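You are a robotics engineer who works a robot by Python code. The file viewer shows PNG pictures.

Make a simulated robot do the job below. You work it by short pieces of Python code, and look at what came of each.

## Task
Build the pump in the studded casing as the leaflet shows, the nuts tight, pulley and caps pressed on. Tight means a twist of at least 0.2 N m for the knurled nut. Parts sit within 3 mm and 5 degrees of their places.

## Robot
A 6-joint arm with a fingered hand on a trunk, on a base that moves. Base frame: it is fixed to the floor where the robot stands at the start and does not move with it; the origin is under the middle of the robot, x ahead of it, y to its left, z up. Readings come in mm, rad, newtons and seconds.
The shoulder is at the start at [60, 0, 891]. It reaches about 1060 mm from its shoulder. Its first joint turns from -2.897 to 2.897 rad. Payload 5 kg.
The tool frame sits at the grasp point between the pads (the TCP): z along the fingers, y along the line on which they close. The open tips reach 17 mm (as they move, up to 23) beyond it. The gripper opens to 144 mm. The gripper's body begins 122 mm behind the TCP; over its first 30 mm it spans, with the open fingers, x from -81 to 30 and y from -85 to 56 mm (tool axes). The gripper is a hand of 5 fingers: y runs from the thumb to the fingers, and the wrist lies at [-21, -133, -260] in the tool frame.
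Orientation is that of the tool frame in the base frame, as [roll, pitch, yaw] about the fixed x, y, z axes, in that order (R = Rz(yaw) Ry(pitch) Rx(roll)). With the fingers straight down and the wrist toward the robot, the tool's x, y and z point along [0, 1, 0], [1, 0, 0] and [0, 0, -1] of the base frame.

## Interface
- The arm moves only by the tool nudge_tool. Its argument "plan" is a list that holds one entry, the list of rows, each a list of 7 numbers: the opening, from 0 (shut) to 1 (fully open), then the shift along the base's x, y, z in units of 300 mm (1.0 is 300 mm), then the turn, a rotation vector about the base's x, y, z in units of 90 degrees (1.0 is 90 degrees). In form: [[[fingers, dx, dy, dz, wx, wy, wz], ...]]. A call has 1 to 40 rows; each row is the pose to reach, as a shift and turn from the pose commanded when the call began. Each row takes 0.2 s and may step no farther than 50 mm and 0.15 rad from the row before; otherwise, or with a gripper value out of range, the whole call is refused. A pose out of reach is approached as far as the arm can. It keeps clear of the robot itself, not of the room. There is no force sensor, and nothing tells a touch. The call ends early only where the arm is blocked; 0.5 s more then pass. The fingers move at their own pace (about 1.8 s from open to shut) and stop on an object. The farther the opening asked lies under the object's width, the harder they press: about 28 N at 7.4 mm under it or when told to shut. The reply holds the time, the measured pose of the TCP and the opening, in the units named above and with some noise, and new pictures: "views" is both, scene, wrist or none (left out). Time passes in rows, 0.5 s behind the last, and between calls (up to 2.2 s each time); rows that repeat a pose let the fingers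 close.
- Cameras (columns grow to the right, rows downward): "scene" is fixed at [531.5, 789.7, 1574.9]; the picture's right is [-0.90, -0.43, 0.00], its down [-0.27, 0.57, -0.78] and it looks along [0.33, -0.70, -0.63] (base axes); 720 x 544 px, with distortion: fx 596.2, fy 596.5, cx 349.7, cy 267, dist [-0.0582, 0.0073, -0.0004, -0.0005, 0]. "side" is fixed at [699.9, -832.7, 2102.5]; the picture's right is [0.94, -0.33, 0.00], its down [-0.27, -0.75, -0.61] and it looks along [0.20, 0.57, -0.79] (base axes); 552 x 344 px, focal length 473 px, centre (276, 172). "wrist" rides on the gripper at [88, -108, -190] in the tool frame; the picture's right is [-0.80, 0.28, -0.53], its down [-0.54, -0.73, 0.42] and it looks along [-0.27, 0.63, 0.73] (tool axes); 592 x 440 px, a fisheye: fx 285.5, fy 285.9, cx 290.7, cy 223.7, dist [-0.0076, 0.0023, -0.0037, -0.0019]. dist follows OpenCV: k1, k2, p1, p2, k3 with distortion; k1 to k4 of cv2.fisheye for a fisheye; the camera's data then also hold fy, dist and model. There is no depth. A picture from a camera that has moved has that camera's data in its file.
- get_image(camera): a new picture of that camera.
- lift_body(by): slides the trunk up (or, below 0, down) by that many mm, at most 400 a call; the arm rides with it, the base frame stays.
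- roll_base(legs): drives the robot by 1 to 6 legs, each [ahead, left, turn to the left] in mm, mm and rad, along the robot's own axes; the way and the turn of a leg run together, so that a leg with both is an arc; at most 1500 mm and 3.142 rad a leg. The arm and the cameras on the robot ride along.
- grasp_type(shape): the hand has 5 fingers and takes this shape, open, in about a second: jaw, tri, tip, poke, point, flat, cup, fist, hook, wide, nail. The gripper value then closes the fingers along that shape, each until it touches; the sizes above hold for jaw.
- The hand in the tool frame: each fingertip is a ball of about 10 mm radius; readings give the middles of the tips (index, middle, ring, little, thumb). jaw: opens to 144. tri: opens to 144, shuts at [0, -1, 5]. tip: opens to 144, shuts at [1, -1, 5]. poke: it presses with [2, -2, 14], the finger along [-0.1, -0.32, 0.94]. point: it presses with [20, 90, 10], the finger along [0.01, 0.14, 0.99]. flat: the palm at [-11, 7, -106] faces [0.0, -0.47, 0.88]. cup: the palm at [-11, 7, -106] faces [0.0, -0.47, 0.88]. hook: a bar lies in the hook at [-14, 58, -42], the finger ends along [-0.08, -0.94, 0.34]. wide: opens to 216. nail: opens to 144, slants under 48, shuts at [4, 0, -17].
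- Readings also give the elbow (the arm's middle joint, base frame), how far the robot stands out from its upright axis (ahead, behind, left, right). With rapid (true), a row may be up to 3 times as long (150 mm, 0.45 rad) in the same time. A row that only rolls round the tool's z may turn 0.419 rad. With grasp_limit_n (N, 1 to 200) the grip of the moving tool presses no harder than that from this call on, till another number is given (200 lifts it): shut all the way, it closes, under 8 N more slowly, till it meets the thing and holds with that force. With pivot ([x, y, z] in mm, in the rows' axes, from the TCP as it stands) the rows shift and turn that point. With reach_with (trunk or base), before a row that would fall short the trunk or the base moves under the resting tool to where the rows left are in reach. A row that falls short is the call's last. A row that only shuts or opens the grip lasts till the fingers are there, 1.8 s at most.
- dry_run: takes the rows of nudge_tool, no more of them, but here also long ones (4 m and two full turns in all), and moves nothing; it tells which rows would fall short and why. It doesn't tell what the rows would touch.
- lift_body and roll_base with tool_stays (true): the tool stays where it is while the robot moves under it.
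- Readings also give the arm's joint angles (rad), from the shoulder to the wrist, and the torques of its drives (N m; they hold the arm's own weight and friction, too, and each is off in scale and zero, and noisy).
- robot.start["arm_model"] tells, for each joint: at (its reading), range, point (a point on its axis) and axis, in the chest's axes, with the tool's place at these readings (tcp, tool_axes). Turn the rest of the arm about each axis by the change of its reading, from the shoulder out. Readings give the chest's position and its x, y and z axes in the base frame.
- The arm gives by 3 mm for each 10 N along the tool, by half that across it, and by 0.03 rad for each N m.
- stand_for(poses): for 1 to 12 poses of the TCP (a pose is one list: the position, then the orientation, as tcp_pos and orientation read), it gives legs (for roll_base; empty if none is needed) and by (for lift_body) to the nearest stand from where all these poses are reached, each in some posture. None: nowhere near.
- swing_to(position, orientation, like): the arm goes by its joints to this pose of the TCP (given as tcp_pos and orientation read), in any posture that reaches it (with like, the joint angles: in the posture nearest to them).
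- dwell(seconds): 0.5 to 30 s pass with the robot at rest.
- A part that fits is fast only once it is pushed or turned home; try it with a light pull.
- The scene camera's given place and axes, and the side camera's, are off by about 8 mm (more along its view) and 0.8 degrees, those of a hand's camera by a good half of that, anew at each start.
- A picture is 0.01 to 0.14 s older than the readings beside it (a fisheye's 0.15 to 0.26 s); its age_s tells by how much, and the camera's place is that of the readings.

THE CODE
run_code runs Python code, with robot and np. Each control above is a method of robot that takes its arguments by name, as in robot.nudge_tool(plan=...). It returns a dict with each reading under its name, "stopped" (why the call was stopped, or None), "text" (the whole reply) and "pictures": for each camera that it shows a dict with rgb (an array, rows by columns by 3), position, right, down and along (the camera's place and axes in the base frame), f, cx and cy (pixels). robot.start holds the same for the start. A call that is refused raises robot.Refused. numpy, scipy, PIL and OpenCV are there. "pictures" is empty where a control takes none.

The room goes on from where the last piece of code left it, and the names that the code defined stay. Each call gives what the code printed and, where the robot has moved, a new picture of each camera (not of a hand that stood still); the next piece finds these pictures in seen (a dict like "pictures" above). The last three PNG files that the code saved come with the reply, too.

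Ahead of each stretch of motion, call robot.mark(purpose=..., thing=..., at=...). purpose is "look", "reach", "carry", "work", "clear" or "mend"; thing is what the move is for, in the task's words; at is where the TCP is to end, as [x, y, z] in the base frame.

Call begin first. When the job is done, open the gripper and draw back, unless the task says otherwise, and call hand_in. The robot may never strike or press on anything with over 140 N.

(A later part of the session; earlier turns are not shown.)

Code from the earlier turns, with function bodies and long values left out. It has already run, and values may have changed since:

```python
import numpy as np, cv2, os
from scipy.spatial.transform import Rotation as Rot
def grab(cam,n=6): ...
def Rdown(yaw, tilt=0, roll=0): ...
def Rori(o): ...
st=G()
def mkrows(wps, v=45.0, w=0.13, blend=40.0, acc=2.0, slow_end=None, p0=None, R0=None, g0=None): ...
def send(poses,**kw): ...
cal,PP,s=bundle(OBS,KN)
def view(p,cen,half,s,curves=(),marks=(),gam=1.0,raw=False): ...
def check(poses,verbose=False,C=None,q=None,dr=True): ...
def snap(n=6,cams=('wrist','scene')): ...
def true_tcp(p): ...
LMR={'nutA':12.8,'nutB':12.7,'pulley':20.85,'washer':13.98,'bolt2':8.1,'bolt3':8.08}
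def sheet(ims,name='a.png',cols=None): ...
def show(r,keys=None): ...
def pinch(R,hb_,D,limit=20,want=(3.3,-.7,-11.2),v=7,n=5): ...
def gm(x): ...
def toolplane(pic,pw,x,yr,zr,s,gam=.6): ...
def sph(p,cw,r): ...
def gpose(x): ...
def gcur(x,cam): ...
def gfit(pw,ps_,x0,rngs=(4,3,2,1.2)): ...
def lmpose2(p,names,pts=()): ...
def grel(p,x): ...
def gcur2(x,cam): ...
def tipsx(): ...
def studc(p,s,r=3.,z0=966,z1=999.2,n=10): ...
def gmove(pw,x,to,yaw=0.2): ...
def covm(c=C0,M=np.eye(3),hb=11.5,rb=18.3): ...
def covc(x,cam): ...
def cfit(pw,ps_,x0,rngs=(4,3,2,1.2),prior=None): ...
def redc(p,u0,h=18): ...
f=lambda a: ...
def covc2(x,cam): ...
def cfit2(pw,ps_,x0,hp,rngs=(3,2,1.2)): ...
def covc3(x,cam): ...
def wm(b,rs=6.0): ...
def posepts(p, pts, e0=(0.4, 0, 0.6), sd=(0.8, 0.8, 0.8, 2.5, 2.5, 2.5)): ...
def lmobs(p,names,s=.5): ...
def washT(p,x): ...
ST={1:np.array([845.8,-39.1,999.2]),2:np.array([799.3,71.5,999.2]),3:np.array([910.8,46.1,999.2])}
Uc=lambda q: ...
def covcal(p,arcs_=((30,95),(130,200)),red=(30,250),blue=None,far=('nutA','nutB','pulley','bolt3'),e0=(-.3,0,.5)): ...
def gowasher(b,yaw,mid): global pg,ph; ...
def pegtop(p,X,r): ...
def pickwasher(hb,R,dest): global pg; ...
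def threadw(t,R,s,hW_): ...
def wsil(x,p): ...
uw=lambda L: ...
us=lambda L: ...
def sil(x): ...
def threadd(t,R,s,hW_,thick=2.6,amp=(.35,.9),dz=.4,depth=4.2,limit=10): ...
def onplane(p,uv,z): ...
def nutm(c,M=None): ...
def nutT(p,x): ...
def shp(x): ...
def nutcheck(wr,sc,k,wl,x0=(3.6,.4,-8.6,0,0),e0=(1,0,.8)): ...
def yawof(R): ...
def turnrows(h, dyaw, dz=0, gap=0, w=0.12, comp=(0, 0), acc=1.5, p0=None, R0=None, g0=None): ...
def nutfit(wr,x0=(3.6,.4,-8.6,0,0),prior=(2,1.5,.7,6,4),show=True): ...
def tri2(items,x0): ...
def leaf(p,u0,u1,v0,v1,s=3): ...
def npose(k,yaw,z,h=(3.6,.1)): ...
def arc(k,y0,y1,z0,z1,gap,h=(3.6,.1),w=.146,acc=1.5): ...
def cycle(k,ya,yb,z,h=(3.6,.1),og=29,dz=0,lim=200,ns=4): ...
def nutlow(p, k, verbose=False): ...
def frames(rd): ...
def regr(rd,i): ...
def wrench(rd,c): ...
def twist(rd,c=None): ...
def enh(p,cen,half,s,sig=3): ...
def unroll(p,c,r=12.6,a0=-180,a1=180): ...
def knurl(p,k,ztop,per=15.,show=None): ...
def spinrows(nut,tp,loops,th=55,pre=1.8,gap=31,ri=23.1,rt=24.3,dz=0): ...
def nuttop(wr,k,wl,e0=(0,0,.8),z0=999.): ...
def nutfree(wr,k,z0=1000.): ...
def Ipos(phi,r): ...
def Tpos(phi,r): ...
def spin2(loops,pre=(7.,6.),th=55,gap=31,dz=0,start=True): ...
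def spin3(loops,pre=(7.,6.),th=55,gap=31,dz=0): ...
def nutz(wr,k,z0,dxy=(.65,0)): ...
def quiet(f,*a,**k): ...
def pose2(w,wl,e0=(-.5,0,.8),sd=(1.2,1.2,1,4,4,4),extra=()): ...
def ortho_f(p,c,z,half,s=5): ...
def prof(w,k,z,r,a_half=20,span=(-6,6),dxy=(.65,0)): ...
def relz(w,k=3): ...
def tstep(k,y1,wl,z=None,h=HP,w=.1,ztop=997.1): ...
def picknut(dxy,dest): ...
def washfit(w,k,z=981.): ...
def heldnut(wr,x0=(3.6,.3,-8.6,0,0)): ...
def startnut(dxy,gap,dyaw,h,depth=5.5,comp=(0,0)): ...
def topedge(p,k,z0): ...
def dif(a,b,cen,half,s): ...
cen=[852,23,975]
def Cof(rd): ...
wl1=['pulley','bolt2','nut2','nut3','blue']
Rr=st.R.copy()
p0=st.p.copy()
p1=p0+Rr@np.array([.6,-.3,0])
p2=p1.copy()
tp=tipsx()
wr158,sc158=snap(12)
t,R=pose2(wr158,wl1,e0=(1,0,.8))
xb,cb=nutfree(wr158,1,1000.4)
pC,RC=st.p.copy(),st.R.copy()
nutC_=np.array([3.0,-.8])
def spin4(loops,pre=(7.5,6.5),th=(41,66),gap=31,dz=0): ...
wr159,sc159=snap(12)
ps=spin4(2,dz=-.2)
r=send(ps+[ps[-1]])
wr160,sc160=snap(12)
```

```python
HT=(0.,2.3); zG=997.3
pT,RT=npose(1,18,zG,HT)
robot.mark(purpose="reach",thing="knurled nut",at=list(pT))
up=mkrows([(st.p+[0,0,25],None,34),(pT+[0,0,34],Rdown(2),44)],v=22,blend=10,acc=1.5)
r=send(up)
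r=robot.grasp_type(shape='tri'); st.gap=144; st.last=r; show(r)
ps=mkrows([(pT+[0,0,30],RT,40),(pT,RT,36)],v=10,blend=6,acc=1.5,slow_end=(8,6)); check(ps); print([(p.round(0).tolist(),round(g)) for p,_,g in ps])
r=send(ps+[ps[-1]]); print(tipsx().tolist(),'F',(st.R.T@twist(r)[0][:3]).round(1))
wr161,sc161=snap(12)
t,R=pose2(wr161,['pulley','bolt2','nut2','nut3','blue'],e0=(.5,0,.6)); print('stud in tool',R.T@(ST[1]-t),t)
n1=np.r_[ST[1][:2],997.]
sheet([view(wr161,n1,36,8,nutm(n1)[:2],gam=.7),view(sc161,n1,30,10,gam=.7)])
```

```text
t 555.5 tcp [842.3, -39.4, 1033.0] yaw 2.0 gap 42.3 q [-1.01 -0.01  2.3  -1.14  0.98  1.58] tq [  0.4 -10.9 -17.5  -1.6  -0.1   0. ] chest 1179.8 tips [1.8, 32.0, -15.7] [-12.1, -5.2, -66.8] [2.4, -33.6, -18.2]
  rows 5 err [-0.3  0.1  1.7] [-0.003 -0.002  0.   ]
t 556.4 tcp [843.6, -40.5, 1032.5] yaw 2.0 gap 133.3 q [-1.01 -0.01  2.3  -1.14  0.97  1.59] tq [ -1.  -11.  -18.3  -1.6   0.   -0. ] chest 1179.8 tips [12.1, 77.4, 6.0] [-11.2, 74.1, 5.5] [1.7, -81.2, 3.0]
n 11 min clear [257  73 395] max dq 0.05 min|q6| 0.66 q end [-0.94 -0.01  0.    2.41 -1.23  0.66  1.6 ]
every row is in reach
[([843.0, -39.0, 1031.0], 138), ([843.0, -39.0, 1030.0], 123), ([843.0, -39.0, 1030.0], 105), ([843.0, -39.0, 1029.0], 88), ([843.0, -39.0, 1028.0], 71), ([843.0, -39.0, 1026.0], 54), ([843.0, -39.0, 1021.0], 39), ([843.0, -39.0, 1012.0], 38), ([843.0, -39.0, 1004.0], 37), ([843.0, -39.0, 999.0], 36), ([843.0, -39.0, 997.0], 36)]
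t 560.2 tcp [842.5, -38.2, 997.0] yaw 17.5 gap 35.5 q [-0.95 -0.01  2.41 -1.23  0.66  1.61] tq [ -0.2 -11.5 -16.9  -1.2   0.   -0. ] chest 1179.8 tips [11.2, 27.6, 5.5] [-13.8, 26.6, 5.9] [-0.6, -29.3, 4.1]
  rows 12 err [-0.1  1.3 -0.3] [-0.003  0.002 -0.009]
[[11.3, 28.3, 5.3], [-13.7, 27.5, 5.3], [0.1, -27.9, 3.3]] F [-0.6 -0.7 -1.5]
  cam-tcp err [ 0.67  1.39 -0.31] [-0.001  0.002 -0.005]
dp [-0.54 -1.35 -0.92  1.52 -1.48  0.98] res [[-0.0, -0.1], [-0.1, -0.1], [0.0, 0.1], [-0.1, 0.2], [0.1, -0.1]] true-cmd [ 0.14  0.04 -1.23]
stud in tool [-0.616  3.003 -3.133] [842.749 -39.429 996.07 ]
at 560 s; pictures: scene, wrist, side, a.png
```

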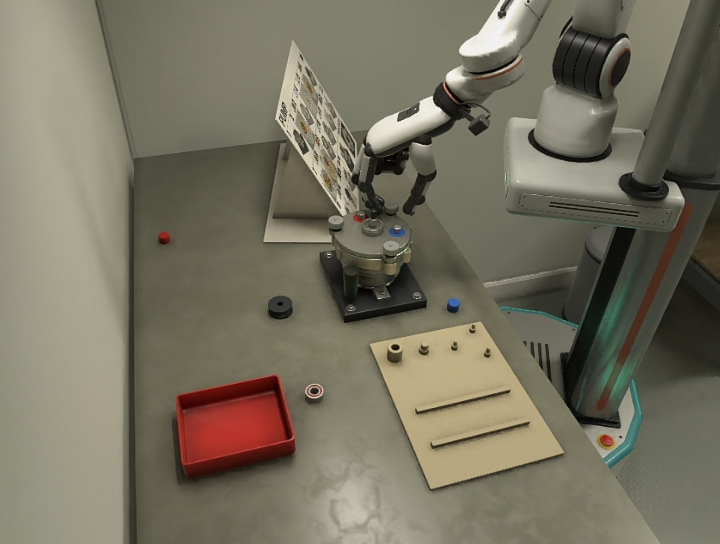

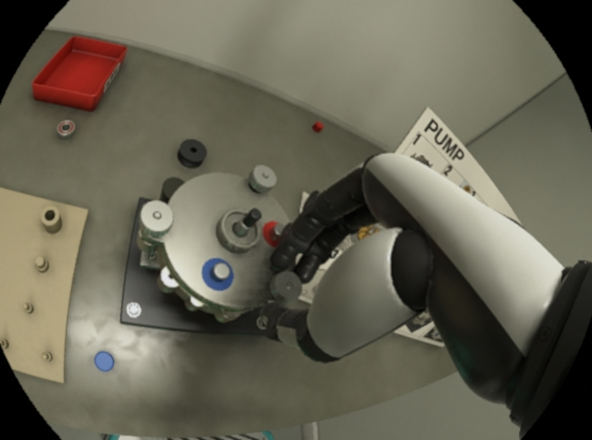

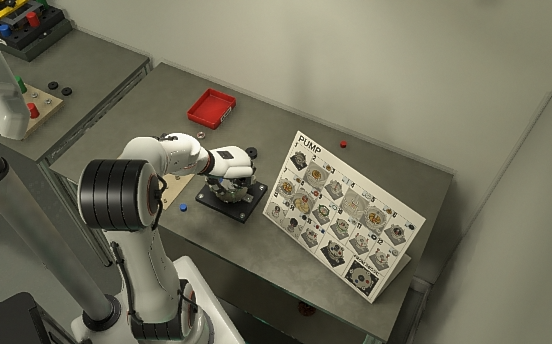

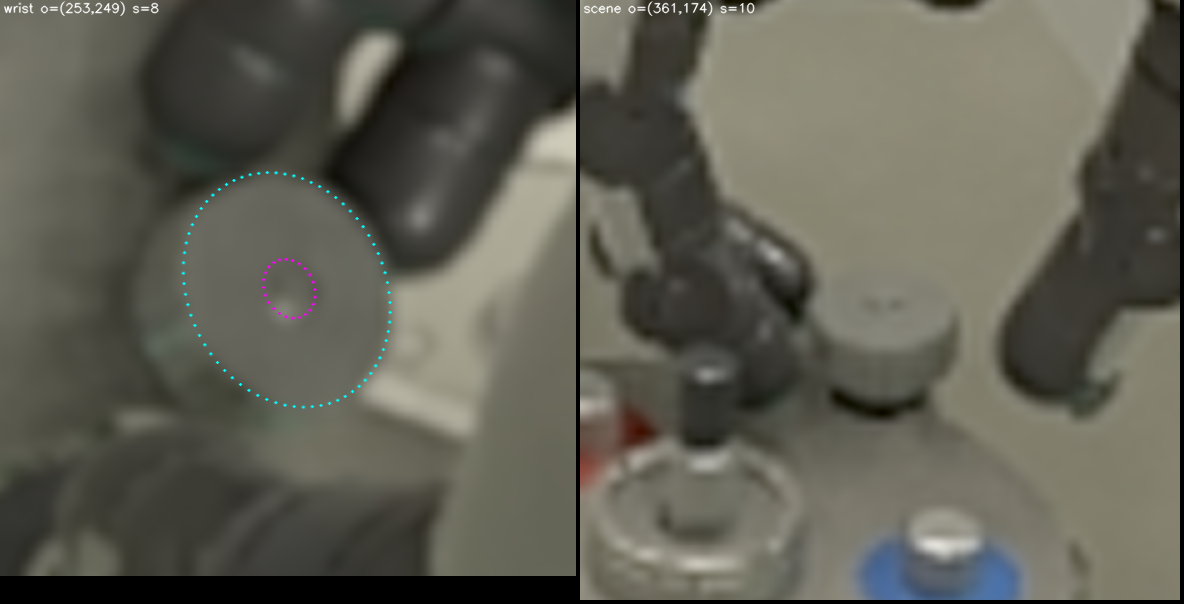

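```python
robot.mark(purpose="work",thing="knurled nut",at=list(npose(1,-60,zG,HT)[0]))
Rr=st.R.copy(); p0=st.p+[0,0,.5]
r=send([(p0,Rr,26)]+[(p0,Rr,0)]*5,grasp_limit_n=200)
TL_=[]
def tst(k,dyaw,wl,h=(-.6,2.8),w=.09,comp=(0,0),dz=0,ztop=997.):
    if dyaw: send(turnrows(h,dyaw,dz=dz,w=w,comp=comp,acc=1))
    r=st.last; tp=tipsx(); x,sd,res=twist(r,np.r_[ST[k][:2],992])
    w_,s_=snap(16); quiet(pose2,w_,wl,sd=(1.2,1.2,2,4,4,12)); kn=knurl(w_,k,ztop,per=16.36); t,R=true_tcp(w_)
    print('yaw',round(yawof(st.R),1),'true',round(yawof(R),1),'z',t[2].round(1),'tips',tp.tolist(),'F',(R.T@x[:3]).round(1),'Mz',x[5].round(2),'knurl',[round(float(v),1) for v in kn[0][0][1:]],[float(round(m,1)) for m in kn[1]],'stud',(R.T@(ST[k]-t))[:2].round(1),'low',nutlow(s_,k)[0])
    TL_.append((k,w_,s_,kn[2])); return r
def tshow(n=3):
    L=TL_[-n:]; sheet([view(w,np.r_[ST[k][:2],994],30,8,gam=.6) for k,w,s_,_ in L]+[view(s_,np.r_[ST[k][:2],994],20,12,gam=.6) for k,w,s_,_ in L],cols=len(L))
wl1=['pulley','bolt2','nut2','nut3','blue']
r=tst(1,0,wl1)
if r['tcp_pos'][2]-st.p[2]<3: r=tst(1,-25,wl1,comp=(-.8,0))
tshow()
```

```text
t 562.5 tcp [842.4, -38.5, 997.5] yaw 17.7 gap 22.2 q [-0.95 -0.01  2.41 -1.23  0.66  1.61] tq [  2.  -10.7 -16.6  -1.2   0.4  -0.1] chest 1179.8 tips [12.8, 17.8, 4.2] [-13.5, 21.0, 4.7] [1.3, -16.9, 3.1]
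  rows 6 err [-0.2  1.  -0.3] [-0.002  0.002 -0.006]
  cam-tcp err [-1.73  1.76  0.28] [-0.002  0.002 -0.004]
yaw 18.0 true 17.8 z 996.8 tips [[12.5, 18.1, 3.8], [-12.8, 21.5, 4.8], [0.5, -16.2, 2.8]] F [-2.2  1.2  0.4] Mz 0.07 knurl [2.4, 9.6] [122.8, 123.5, 124.0, 132.0, 147.3, 173.5] stud [-1.1  2.9] low 986.08
t 564.1 tcp [843.2, -37.5, 998.7] yaw -7.0 gap 21.0 q [-1.03  0.11  2.26 -1.16  1.02  1.77] tq [  0.5 -12.4 -14.8  -1.5   0.8  -0.1] chest 1179.0 tips [13.3, 18.1, 5.5] [-14.5, 21.1, 5.6] [1.3, -16.9, 3.1]
  rows 6 err [1.2 0.7 0.9] [ 0.001 -0.002  0.   ]
  cam-tcp err [0.68 1.24 0.55] [-0.     0.001  0.003]
yaw -7.0 true -6.1 z 996.6 tips [[12.6, 18.6, 4.8], [-14.2, 21.9, 4.8], [1.3, -16.2, 2.8]] F [-2.8  0.3 -1.4] Mz 0.03 knurl [0.1, 14.6] [98.4, 103.4, 108.9, 109.4, 119.9, 120.4, 148.4] stud [-0.8  2.8] low 986.03
at 564 s; pictures: scene, wrist, side, a.png
```

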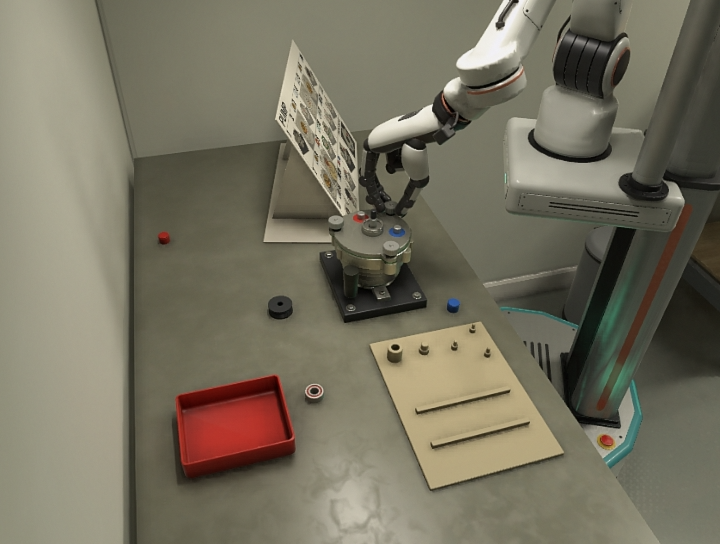

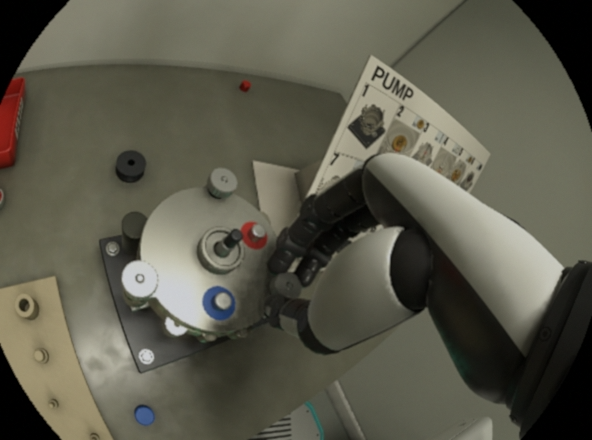

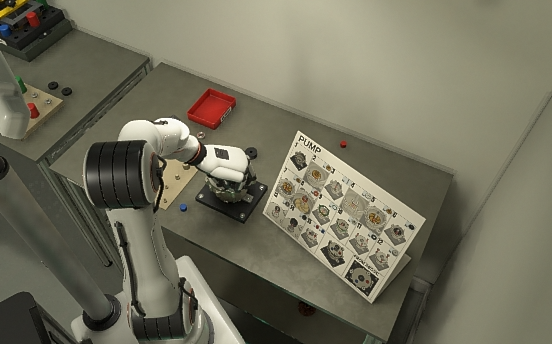

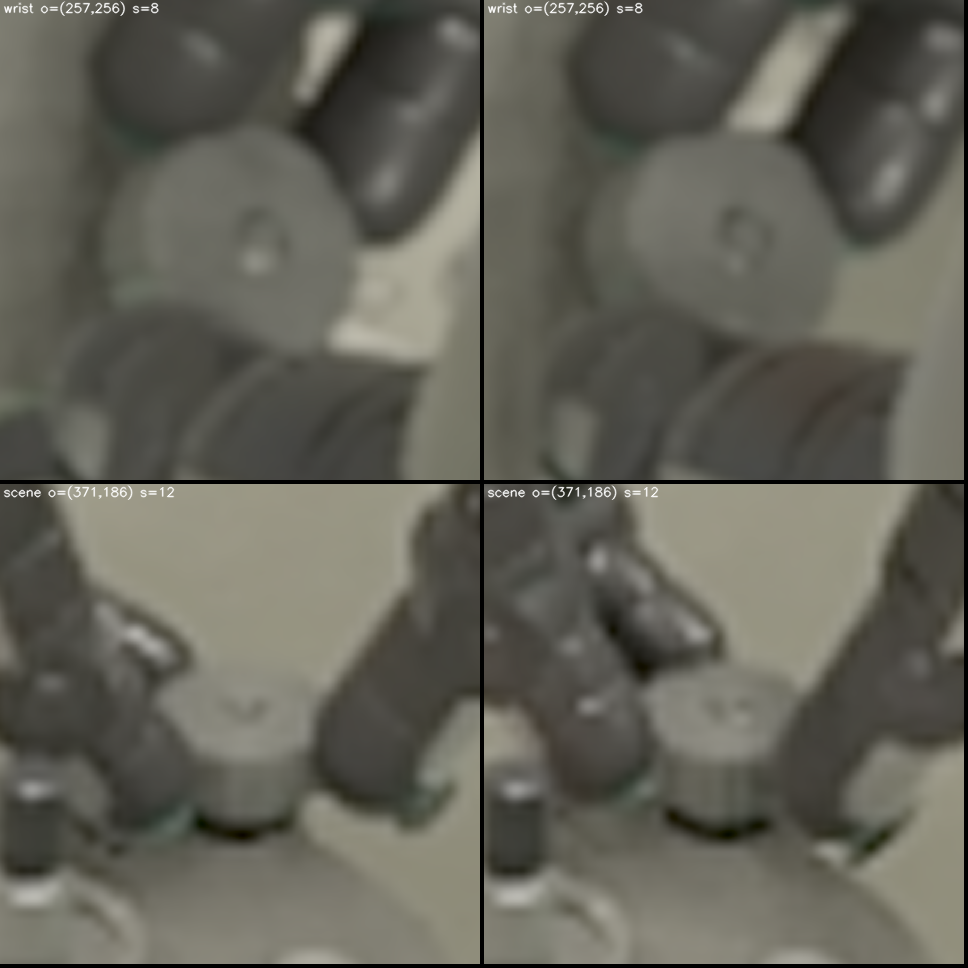

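```python
check(turnrows((-.7,2.8),-90))
r=tst(1,-38,['pulley','nut2','nut3'],h=(-.7,2.8),comp=(1.0,0),w=.12)
r=tst(1,-30,['pulley','bolt1','nut3'],h=(-.7,2.8),comp=(.9,0),w=.12)
tshow()
```

```text
n 15 min clear [199  69 289] max dq 0.08 min|q6| 1.06 q end [-0.87  0.53  0.    1.66 -0.8   1.91  2.27]
every row is in reach
t 565.7 tcp [845.2, -35.9, 996.6] yaw -44.9 gap 20.6 q [-1.03  0.32  1.98 -1.02  1.48  1.96] tq [  0.9 -15.7 -13.6  -1.2   1.2  -0. ] chest 1179.0 tips [12.3, 16.6, 6.6] [-14.5, 21.1, 5.6] [0.3, -16.5, 2.8]
  rows 7 err [ 1.   0.9 -1.2] [ 0.    -0.005  0.002]
  cam-tcp err [1.06 1.2  1.12] [-0.002 -0.005  0.004]
yaw -45.0 true -43.3 z 1009.0 tips [[13.2, 17.7, 4.8], [-13.7, 21.9, 4.8], [0.5, -16.2, 2.8]] F [-2.4  1.3 -1.7] Mz -0.08 knurl [0.6, 3.6] [55.7, 92.2, 118.5] stud [-1.7  3. ] low 984.17
t 567.1 tcp [849.8, -36.4, 998.0] yaw -74.9 gap 20.1 q [-0.95  0.46  1.77 -0.91  1.76  2.12] tq [ -1.  -17.1 -13.6  -0.3   1.3   0. ] chest 1179.1 tips [12.3, 16.6, 6.6] [-14.5, 21.1, 5.6] [-1.8, -17.3, 2.7]
  rows 6 err [ 3.3 -0.   0.2] [-0.005 -0.006  0.002]
  cam-tcp err [1.32 2.33 1.  ] [-0.001 -0.008  0.007]
yaw -75.0 true -73.6 z 999.6 tips [[13.4, 17.7, 4.8], [-13.4, 20.9, 4.8], [-1.3, -16.3, 2.8]] F [-2.9  0.1 -0.5] Mz -0.13 knurl [1.3, 8.2] [34.7, 35.7, 50.2, 65.4, 92.7] stud [-1.2  3.9] low 980.9
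at 567 s; pictures: scene, wrist, side, a.png
```

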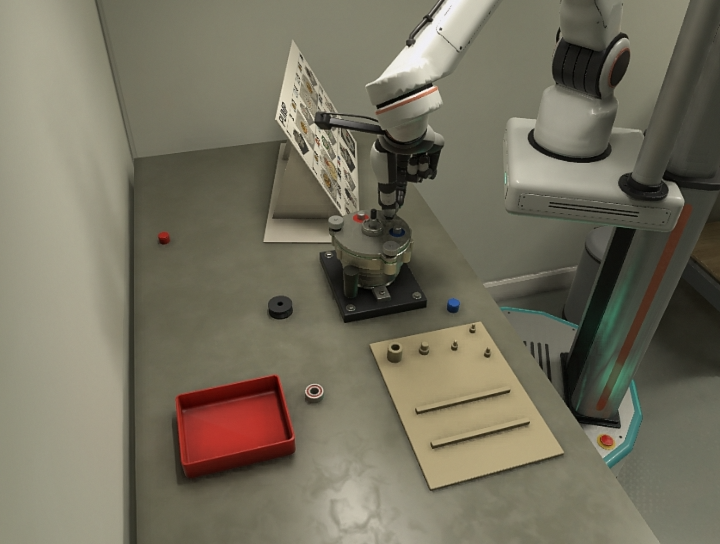

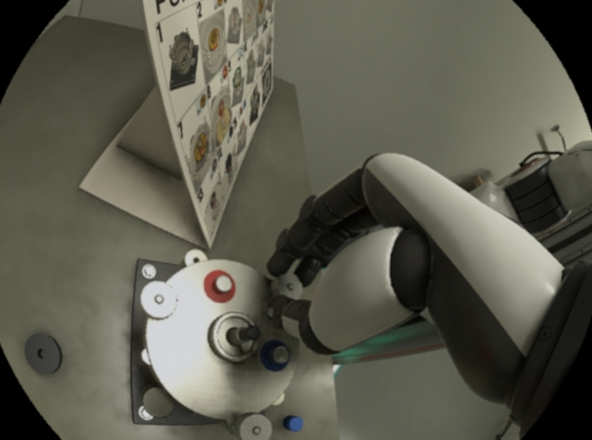

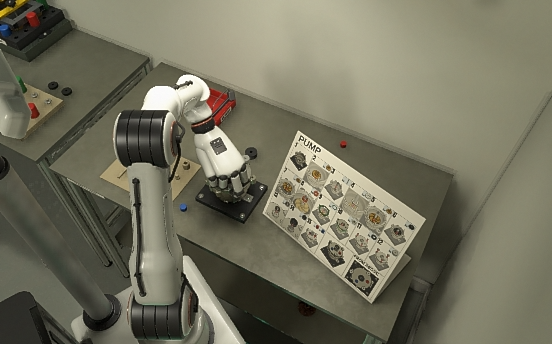

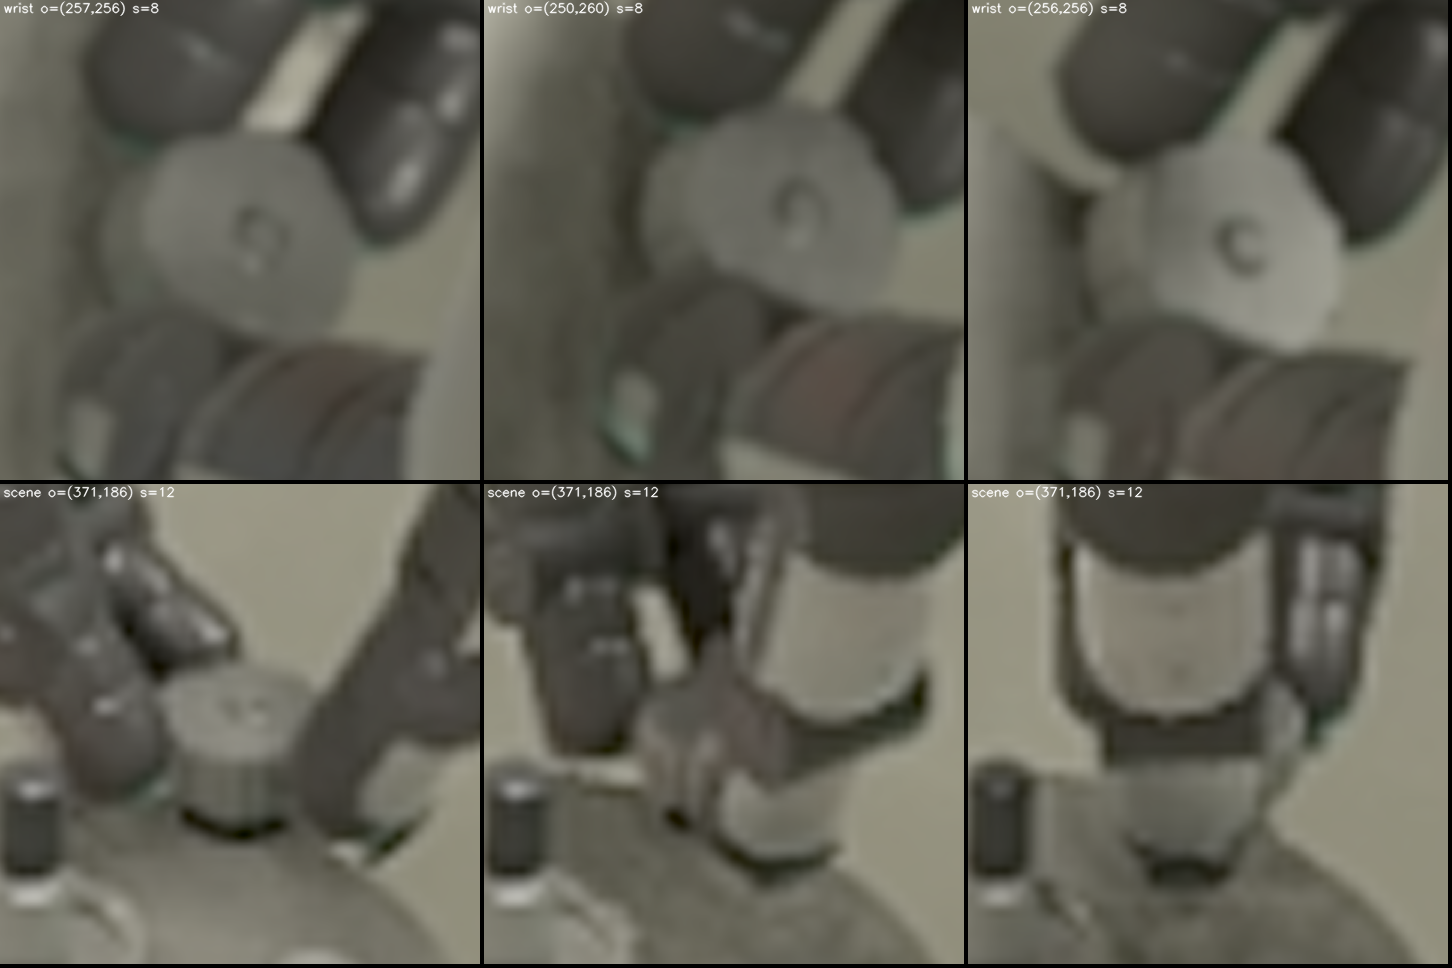

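```python
k,w_,s_,_=TL_[0]
ims=[toolplane(s_,w_,x,(-80,80),(-70,25),5,gam=.55) for x in (0,12)]
for im in ims:
    for sg in (1,-1):
        y0=2.9+sg*57.7; y1=2.9+sg*67.2; zt=996.8-1019.5
        cv2.rectangle(im,(int((80-y0)*5),int((zt+70)*5)),(int((80-y1)*5),470),(255,0,0),1)
sheet(ims)
```

```text
at 567 s; pictures: a.png
```

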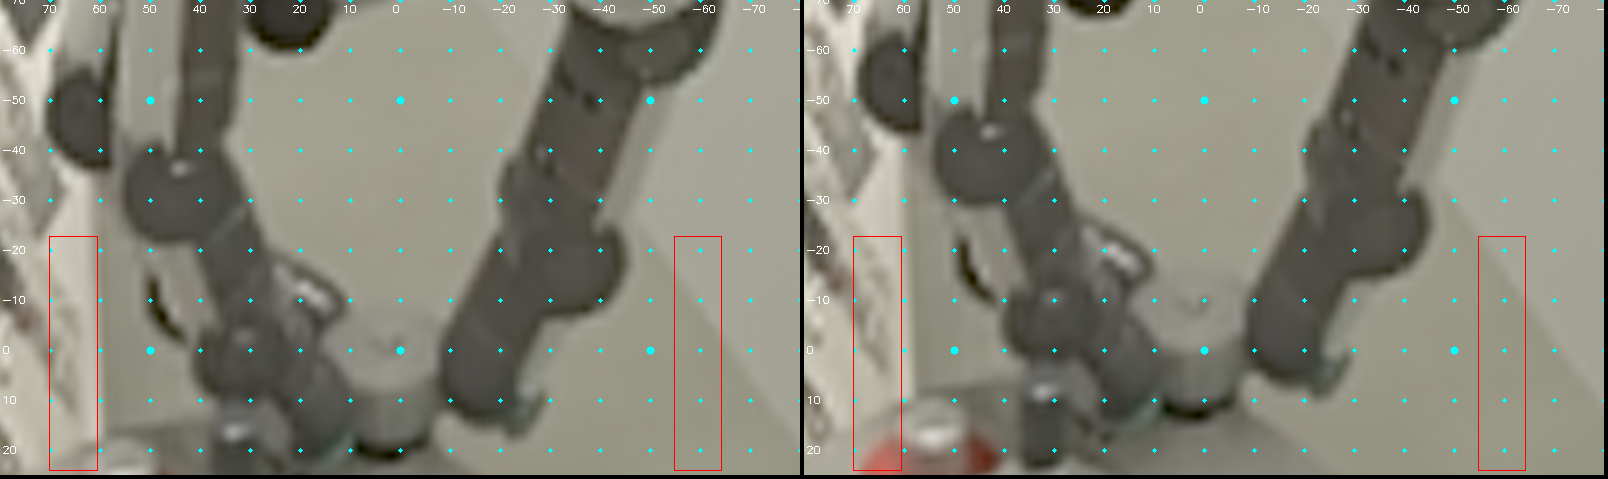

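```python
check(turnrows((-.9,3.0),-70))
PP['nut1']=np.r_[ST[1][:2],997.]; LMR['nut1']=12.45
r=tst(1,-33,['bolt1','nut3','nut2'],h=(-.9,3.0),comp=(.2,-.3),w=.12)
tshow(2)
```

```text
n 12 min clear [125  61 263] max dq 0.08 min|q6| 1.78 q end [-0.68  0.57  0.    1.6  -0.43  1.94  2.78]
every row is in reach
t 568.7 tcp [850.3, -37.3, 997.8] yaw -108.0 gap 20.0 q [-0.83  0.56  1.61 -0.74  1.97  2.36] tq [ -1.7 -18.6 -14.5   0.5   1.6   0. ] chest 1180.0 tips [12.3, 16.6, 6.6] [-14.5, 21.1, 5.6] [-1.8, -17.3, 2.7]
  rows 6 err [ 1.9 -0.1  0. ] [-0.005  0.002  0.   ]
  cam-tcp err [2.14 0.53 0.81] [-0.007  0.001  0.003]
yaw -108.0 true -106.6 z 995.9 tips [[13.7, 17.4, 4.8], [-13.6, 21.0, 4.8], [-1.6, -16.6, 2.8]] F [-2.8  0.4 -0.7] Mz -0.13 knurl [1.0, 1.1] [-8.3, 9.9, 25.4, 38.7, 51.2] stud [-1.8  1.9] low 985.89
at 569 s; pictures: scene, wrist, side, a.png
```

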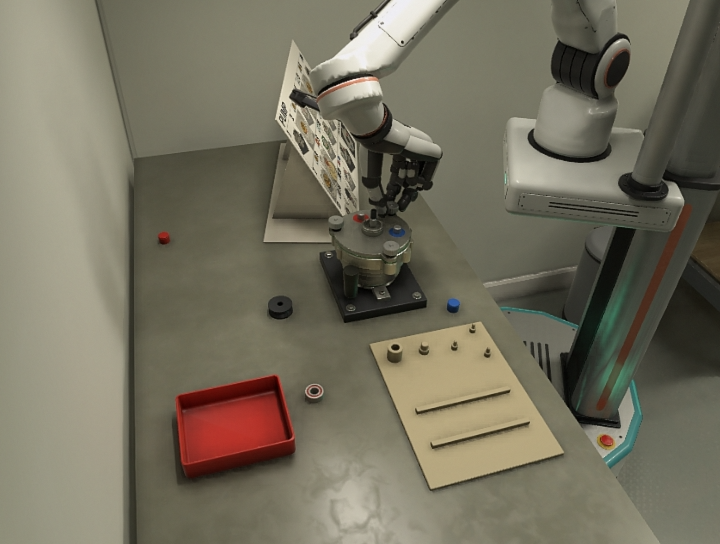

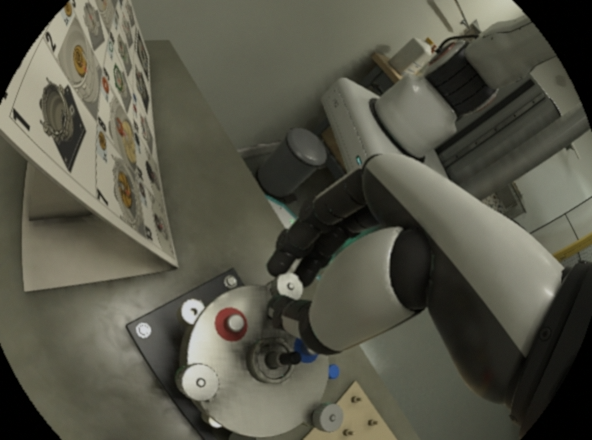

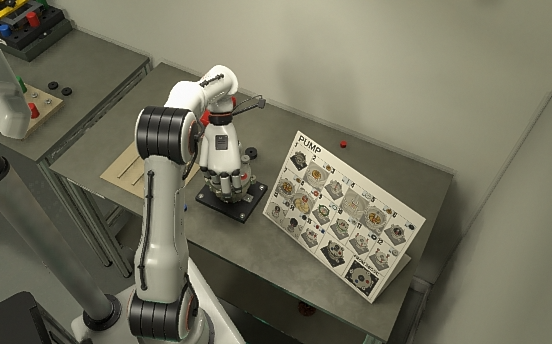

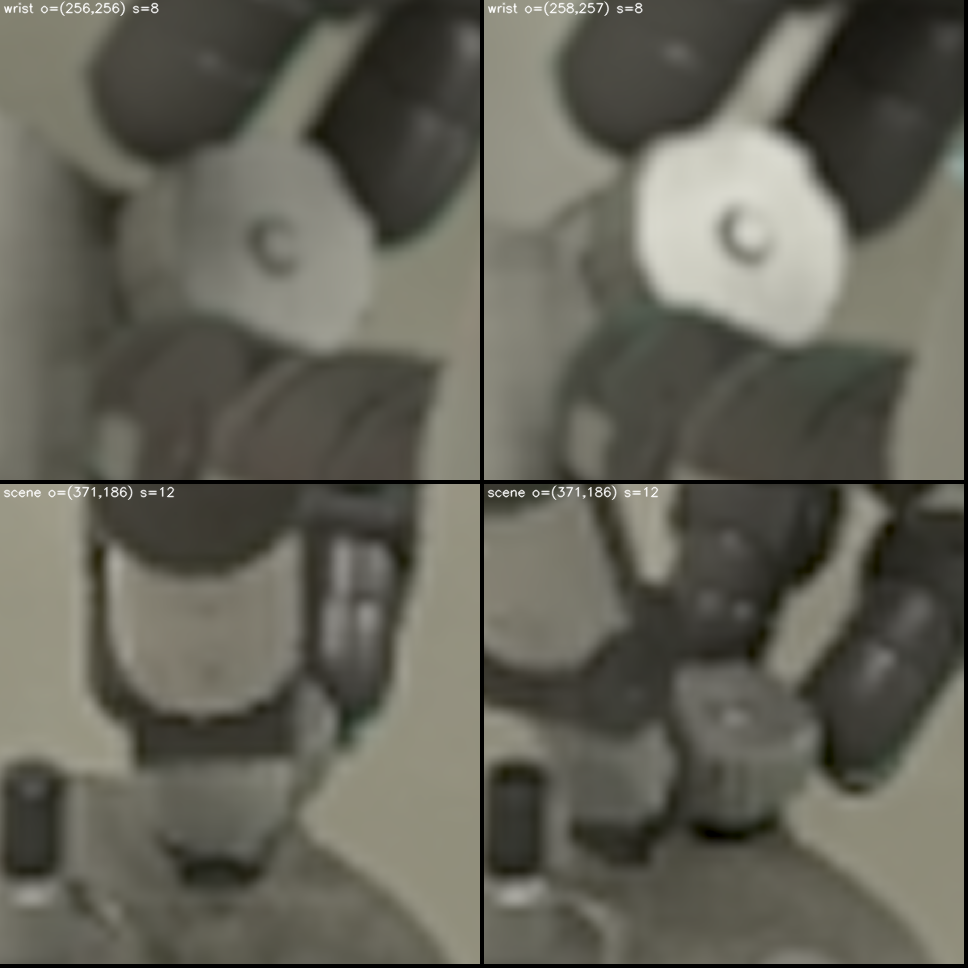

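```python
r=tst(1,-37,['bolt1','nut3','bolt4'],h=(-1.1,2.6),comp=(-.3,-.4),w=.12)
print(r['joint torques'])
tshow(2)
```

```text
t 570.5 tcp [850.7, -39.4, 997.1] yaw -144.9 gap 19.7 q [-0.68  0.57  1.6  -0.44  1.95  2.78] tq [ -1.9 -18.6 -14.    1.    1.5   0.1] chest 1180.0 tips [12.3, 16.6, 6.6] [-11.3, 21.2, 5.4] [-0.9, -16.6, 2.4]
  rows 7 err [ 1.7 -0.2 -0.7] [-0.003  0.002  0.002]
  cam-tcp err [1.86 1.76 1.02] [-0.003  0.004  0.004]
yaw -145.0 true -144.8 z 997.1 tips [[13.6, 16.9, 4.8], [-12.3, 20.7, 4.8], [-0.3, -17.3, 2.8]] F [-1.5  1.3  0. ] Mz -0.04 knurl [2.1, 12.3] [-44.5, -29.3, -13.3, 8.7] stud [-2.8  2.1] low 985.84
[-1.88, -18.64, -1.18, -13.97, 1.05, 1.52, 0.06]
at 570 s; pictures: scene, wrist, side, a.png
```

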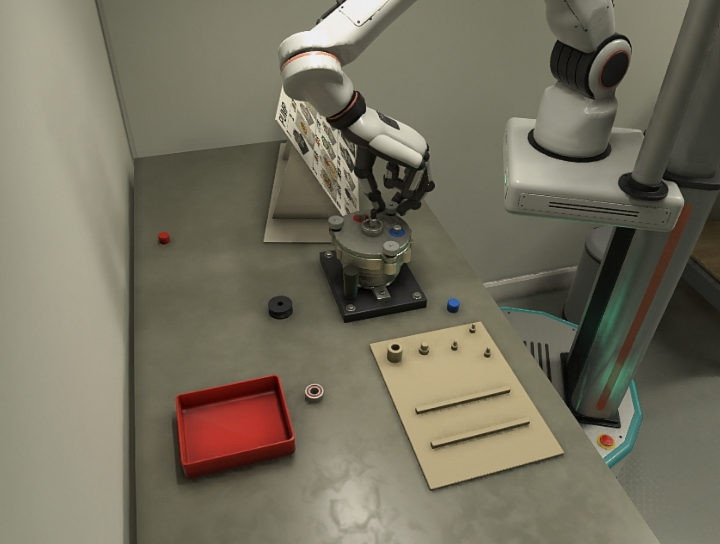

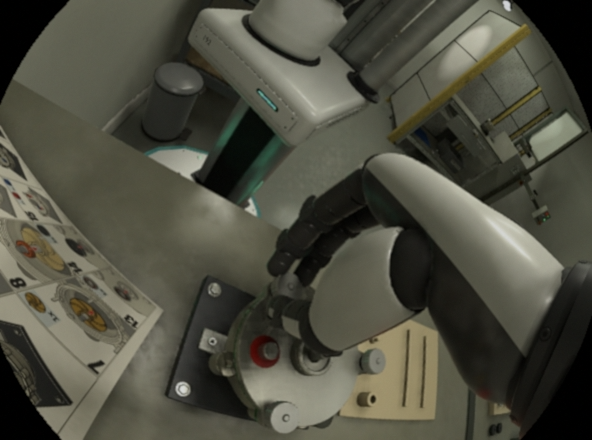

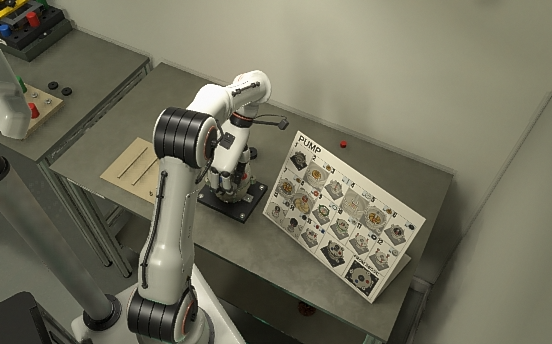

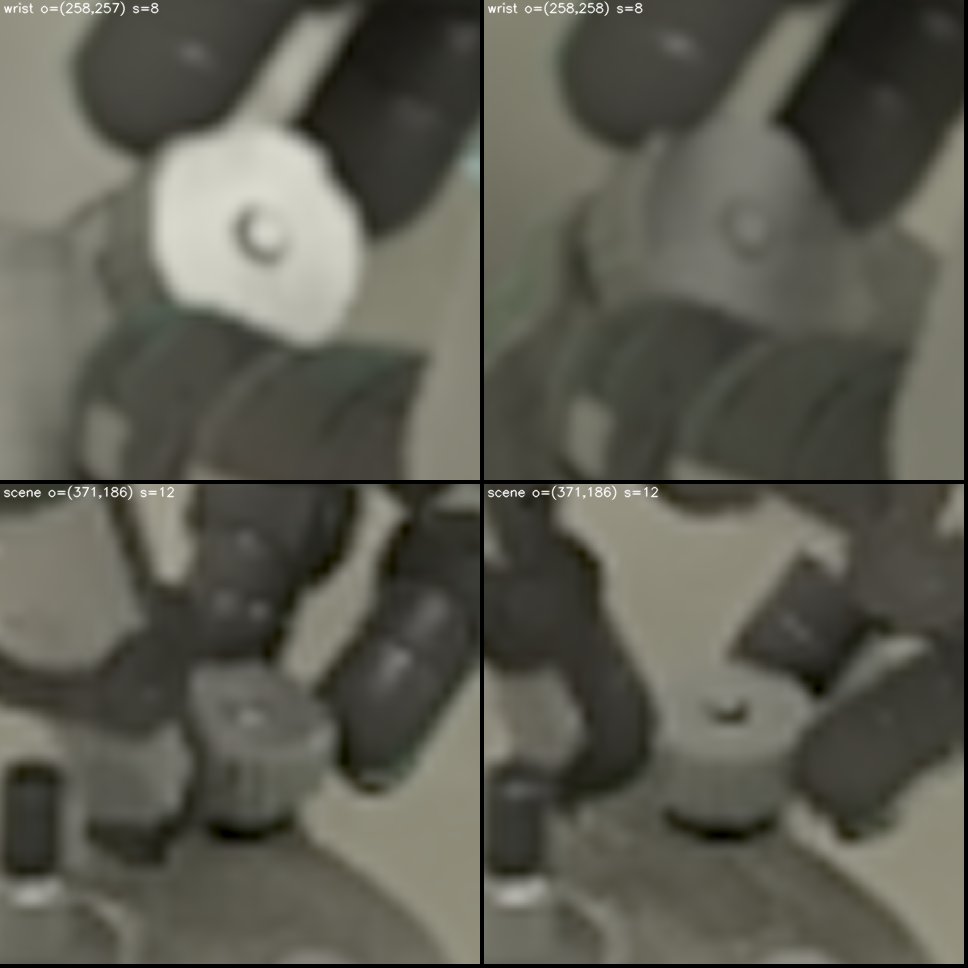

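```python
rec=sorted((yawof(w['cmd'][1]),(w['cmd'][0]+w['cmd'][1]@np.array([-.8,2.8,0]))[:2]-ST[1][:2]) for k,w,_,_ in TL_)
print([(round(a),b.round(1).tolist()) for a,b in rec])
CY={1:(np.array([a for a,_ in rec]),np.array([b for _,b in rec]))}
def tpose(k,yaw,z,h):
    R_=Rdown(yaw); Y,D=CY[k]; c=ST[k][:2]+[np.interp(yaw,Y,D[:,0]),np.interp(yaw,Y,D[:,1])]
    return np.r_[c,z]-R_@np.r_[h,0],R_
def tarc(k,y0,y1,z0,z1,gap,h,w=.146,acc=1.5):
    L=abs(np.radians(y1-y0))/w; n=int(np.ceil(L+acc)); tt=np.arange(1,n+1)/n; f=min(.5,acc/n); vm=1/(1-f)
    u=np.where(tt<f,vm*tt*tt/(2*f),np.where(tt>1-f,1-vm*(1-tt)**2/(2*f),vm*(tt-f/2)))
    return [tpose(k,y0+(y1-y0)*a,z0+(z1-z0)*a,h)+(gap,) for a in u]
HG=(-1.4,2.6); zG=997.6
def rd_(tag):
    r=st.last; x,sd,res=twist(r); print('   ',tag,'yaw',round(yawof(st.R)),'F',(st.R.T@x[:3]).round(1),'Mz',x[5].round(2),'tips x',tipsx()[:,0].tolist(),'yawerr',Rot.from_matrix(Rori(r['orientation'])@st.R.T).as_rotvec()[2].round(4))
def regrip(k,ya,og=29.5):
    y0=yawof(st.R); p0,R0=st.p.copy(),st.R.copy()
    back=tarc(k,y0,ya,p0[2],zG,og,(HG[0],HG[1]-.6)); pa,Ra=tpose(k,ya,zG,HG)
    r=send([(p0,R0,og)]+back+[(pa,Ra,0)]*4,grasp_limit_n=200); rd_('gripped'); return r
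def tturn(k,y1,w=.13):
    r=send(tarc(k,yawof(st.R),y1,st.p[2],st.p[2],0,HG,w=w,acc=1.2)); rd_('turned'); return r
robot.mark(purpose="work",thing="knurled nut",at=list(tpose(1,-145,zG,HG)[0]))
regrip(1,18); tturn(1,-7); s_=grab('scene',8); print(nutlow(s_,1)); tturn(1,-75)
w_,s2=snap(12); sheet([view(w_,(288,286),30,8,gam=.6),view(s_,np.r_[ST[1][:2],994],20,12,gam=.6)])
```

```text
[(-145, [0.4, -1.0]), (-108, [1.0, -0.6]), (-75, [0.7, -0.2]), (-45, [-0.2, -0.2]), (-7, [-1.2, -0.3]), (18, [-0.3, -0.3])]
t 578.0 tcp [842.5, -37.4, 996.3] yaw 18.2 gap 17.3 q [-0.95 -0.01  2.41 -1.25  0.66  1.61] tq [  1.  -11.2 -17.7  -1.4   0.3   0. ] chest 1179.8 tips [11.4, 16.5, 5.6] [-12.3, 19.6, 4.6] [0.3, -18.1, 3.7]
  rows 26 err [-0.1  1.4 -1.3] [-0.002 -0.007  0.003]
    gripped yaw 18 F [-1.   2.2 -0.6] Mz -0.01 tips x [11.9, -12.1, -0.7] yawerr 0.0031
t 579.4 tcp [843.6, -35.9, 997.5] yaw -6.9 gap 16.3 q [-1.04  0.11  2.27 -1.17  1.02  1.78] tq [  1.4 -12.2 -14.3  -0.9   1.1  -0.1] chest 1180.7 tips [13.9, 17.2, 5.5] [-11.8, 21.8, 5.8] [-1.4, -17.0, 3.7]
  rows 5 err [ 1.4  1.8 -0.1] [ 0.002 -0.006  0.001]
    turned yaw -7 F [-3.9 -0.8 -0.8] Mz -0.15 tips x [12.8, -12.7, -2.3] yawerr 0.0014
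(np.float64(985.79), np.float64(981.76))
t 581.9 tcp [849.2, -35.8, 998.2] yaw -74.4 gap 13.3 q [-0.95  0.46  1.77 -0.91  1.76  2.11] tq [ -0.6 -16.  -12.4   0.1   1.5   0. ] chest 1180.7 tips [12.5, 14.8, 4.5] [-12.9, 21.2, 5.9] [-3.4, -17.0, 4.3]
  rows 11 err [2.1 0.6 0.6] [ 0.001 -0.004  0.011]
    turned yaw -75 F [-3.6  1.   1.9] Mz -0.25 tips x [13.3, -13.0, -2.9] yawerr 0.0112
  cam-tcp err [1.82 1.48 0.99] [ 0.001 -0.003  0.013]
at 582 s; pictures: scene, wrist, side, a.png
```

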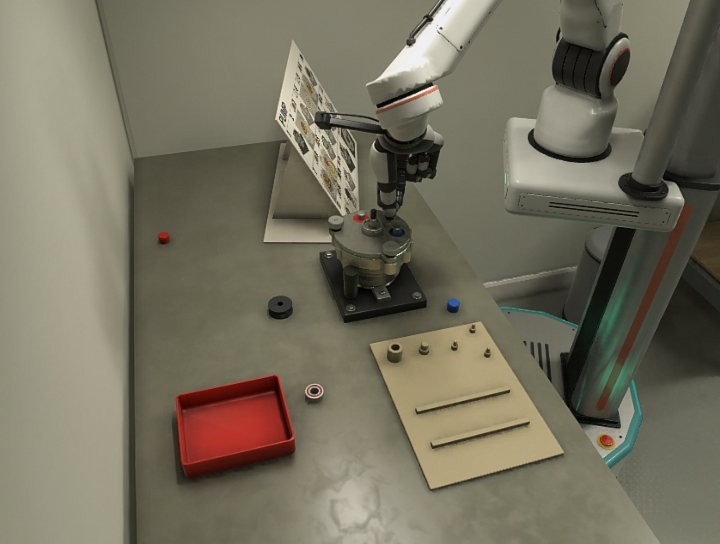

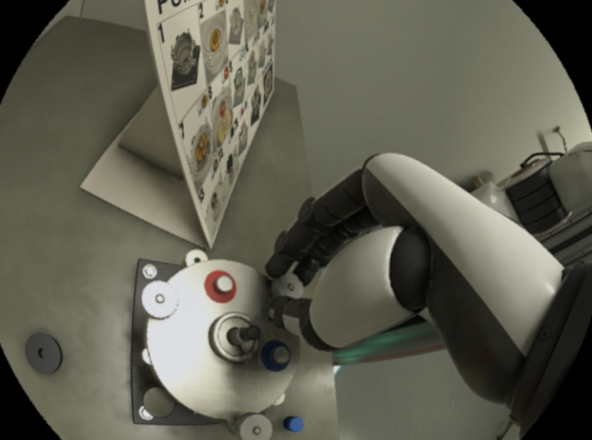

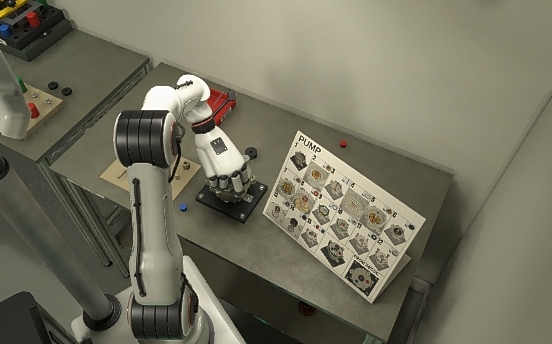

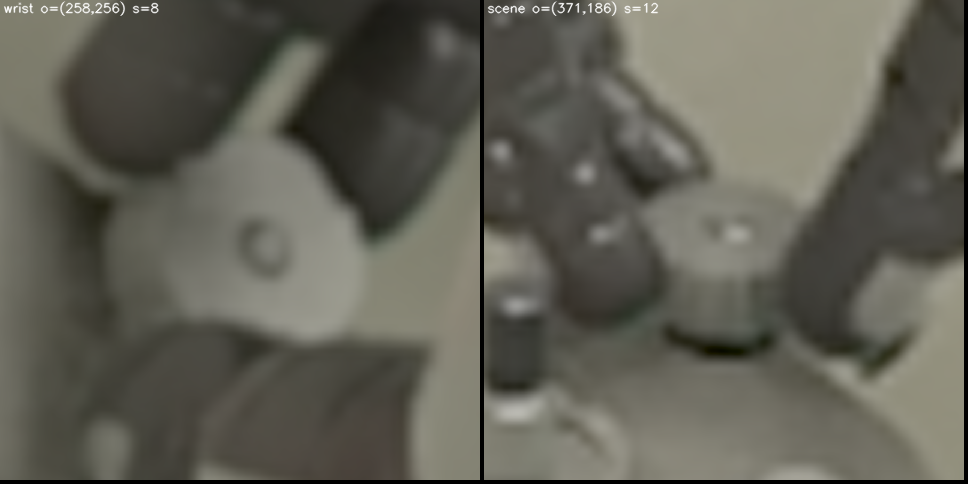

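```python
def kn_(w,k,wl):
    quiet(pose2,w,wl,sd=(1.2,1.2,1.5,4,4,12)); o,m,i=knurl(w,k,996.8,per=16.36); t,R=true_tcp(w); print('   true yaw',round(yawof(R),1),'knurl',[round(float(v),1) for v in o[0][1:]],[float(round(a,1)) for a in m]); return i[:,:480]
K=[kn_(w_,1,['pulley','bolt1','nut3'])]; W=[w_]; S=[]
for y in (-108,-131):
    tturn(1,y); w_,s_=snap(20); K.append(kn_(w_,1,['bolt1','nut3','nut2'])); W.append(w_); S.append(s_); print(nutlow(s_,1))
sheet([view(w,(288,286),30,8,gam=.6) for w in W]+K+[view(s_,np.r_[ST[1][:2],994],20,12,gam=.6) for s_ in S],cols=3)
```

```text
true yaw -73.4 knurl [0.7, 11.2] [36.8, 53.0, 68.5, 93.0]
t 583.6 tcp [850.3, -37.6, 997.6] yaw -107.6 gap 13.3 q [-0.83  0.56  1.61 -0.75  1.96  2.36] tq [ -3.1 -18.4 -14.7   1.    1.6   0.1] chest 1180.1 tips [12.5, 14.8, 4.5] [-12.9, 21.2, 5.9] [-1.3, -16.5, 4.1]
  rows 6 err [1.4 0.  0. ] [-0.009 -0.003  0.006]
    turned yaw -108 F [-4.7 -0.7 -0.3] Mz -0.22 tips x [13.4, -12.9, -0.3] yawerr 0.0061
  cam-tcp err [3.29 0.9  0.68] [-0.008 -0.005  0.008]
   true yaw -107.1 knurl [2.5, 4.8] [-1.6, 13.4, 28.7, 51.4]
(np.float64(985.72), np.float64(981.69))
t 585.0 tcp [850.7, -45.3, 996.4] yaw -130.8 gap 11.4 q [-0.74  0.58  1.59 -0.58  1.99  2.61] tq [ -5.9 -20.  -21.1   3.    0.6  -0.6] chest 1180.6 tips [12.0, 14.5, 5.3] [-12.1, 18.5, 4.4] [13.8, 3.0, -3.1]
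  rows 5 err [ 1.5 -6.4 -1.2] [-0.015 -0.003  0.004]
    turned yaw -131 F [-11.8  -8.9  -0.7] Mz -0.0 tips x [12.4, -11.3, 14.6] yawerr 0.0035
  cam-tcp err [ 0.03 -5.85  0.44] [-0.015  0.001  0.004]
   true yaw -130.7 knurl [2.1, 11.2] [-15.2, 2.3, 27.5, 29.8, 31.0, 31.5, 32.3]
(np.float64(985.75), np.float64(981.71))
at 585 s; pictures: scene, wrist, side, a.png
```

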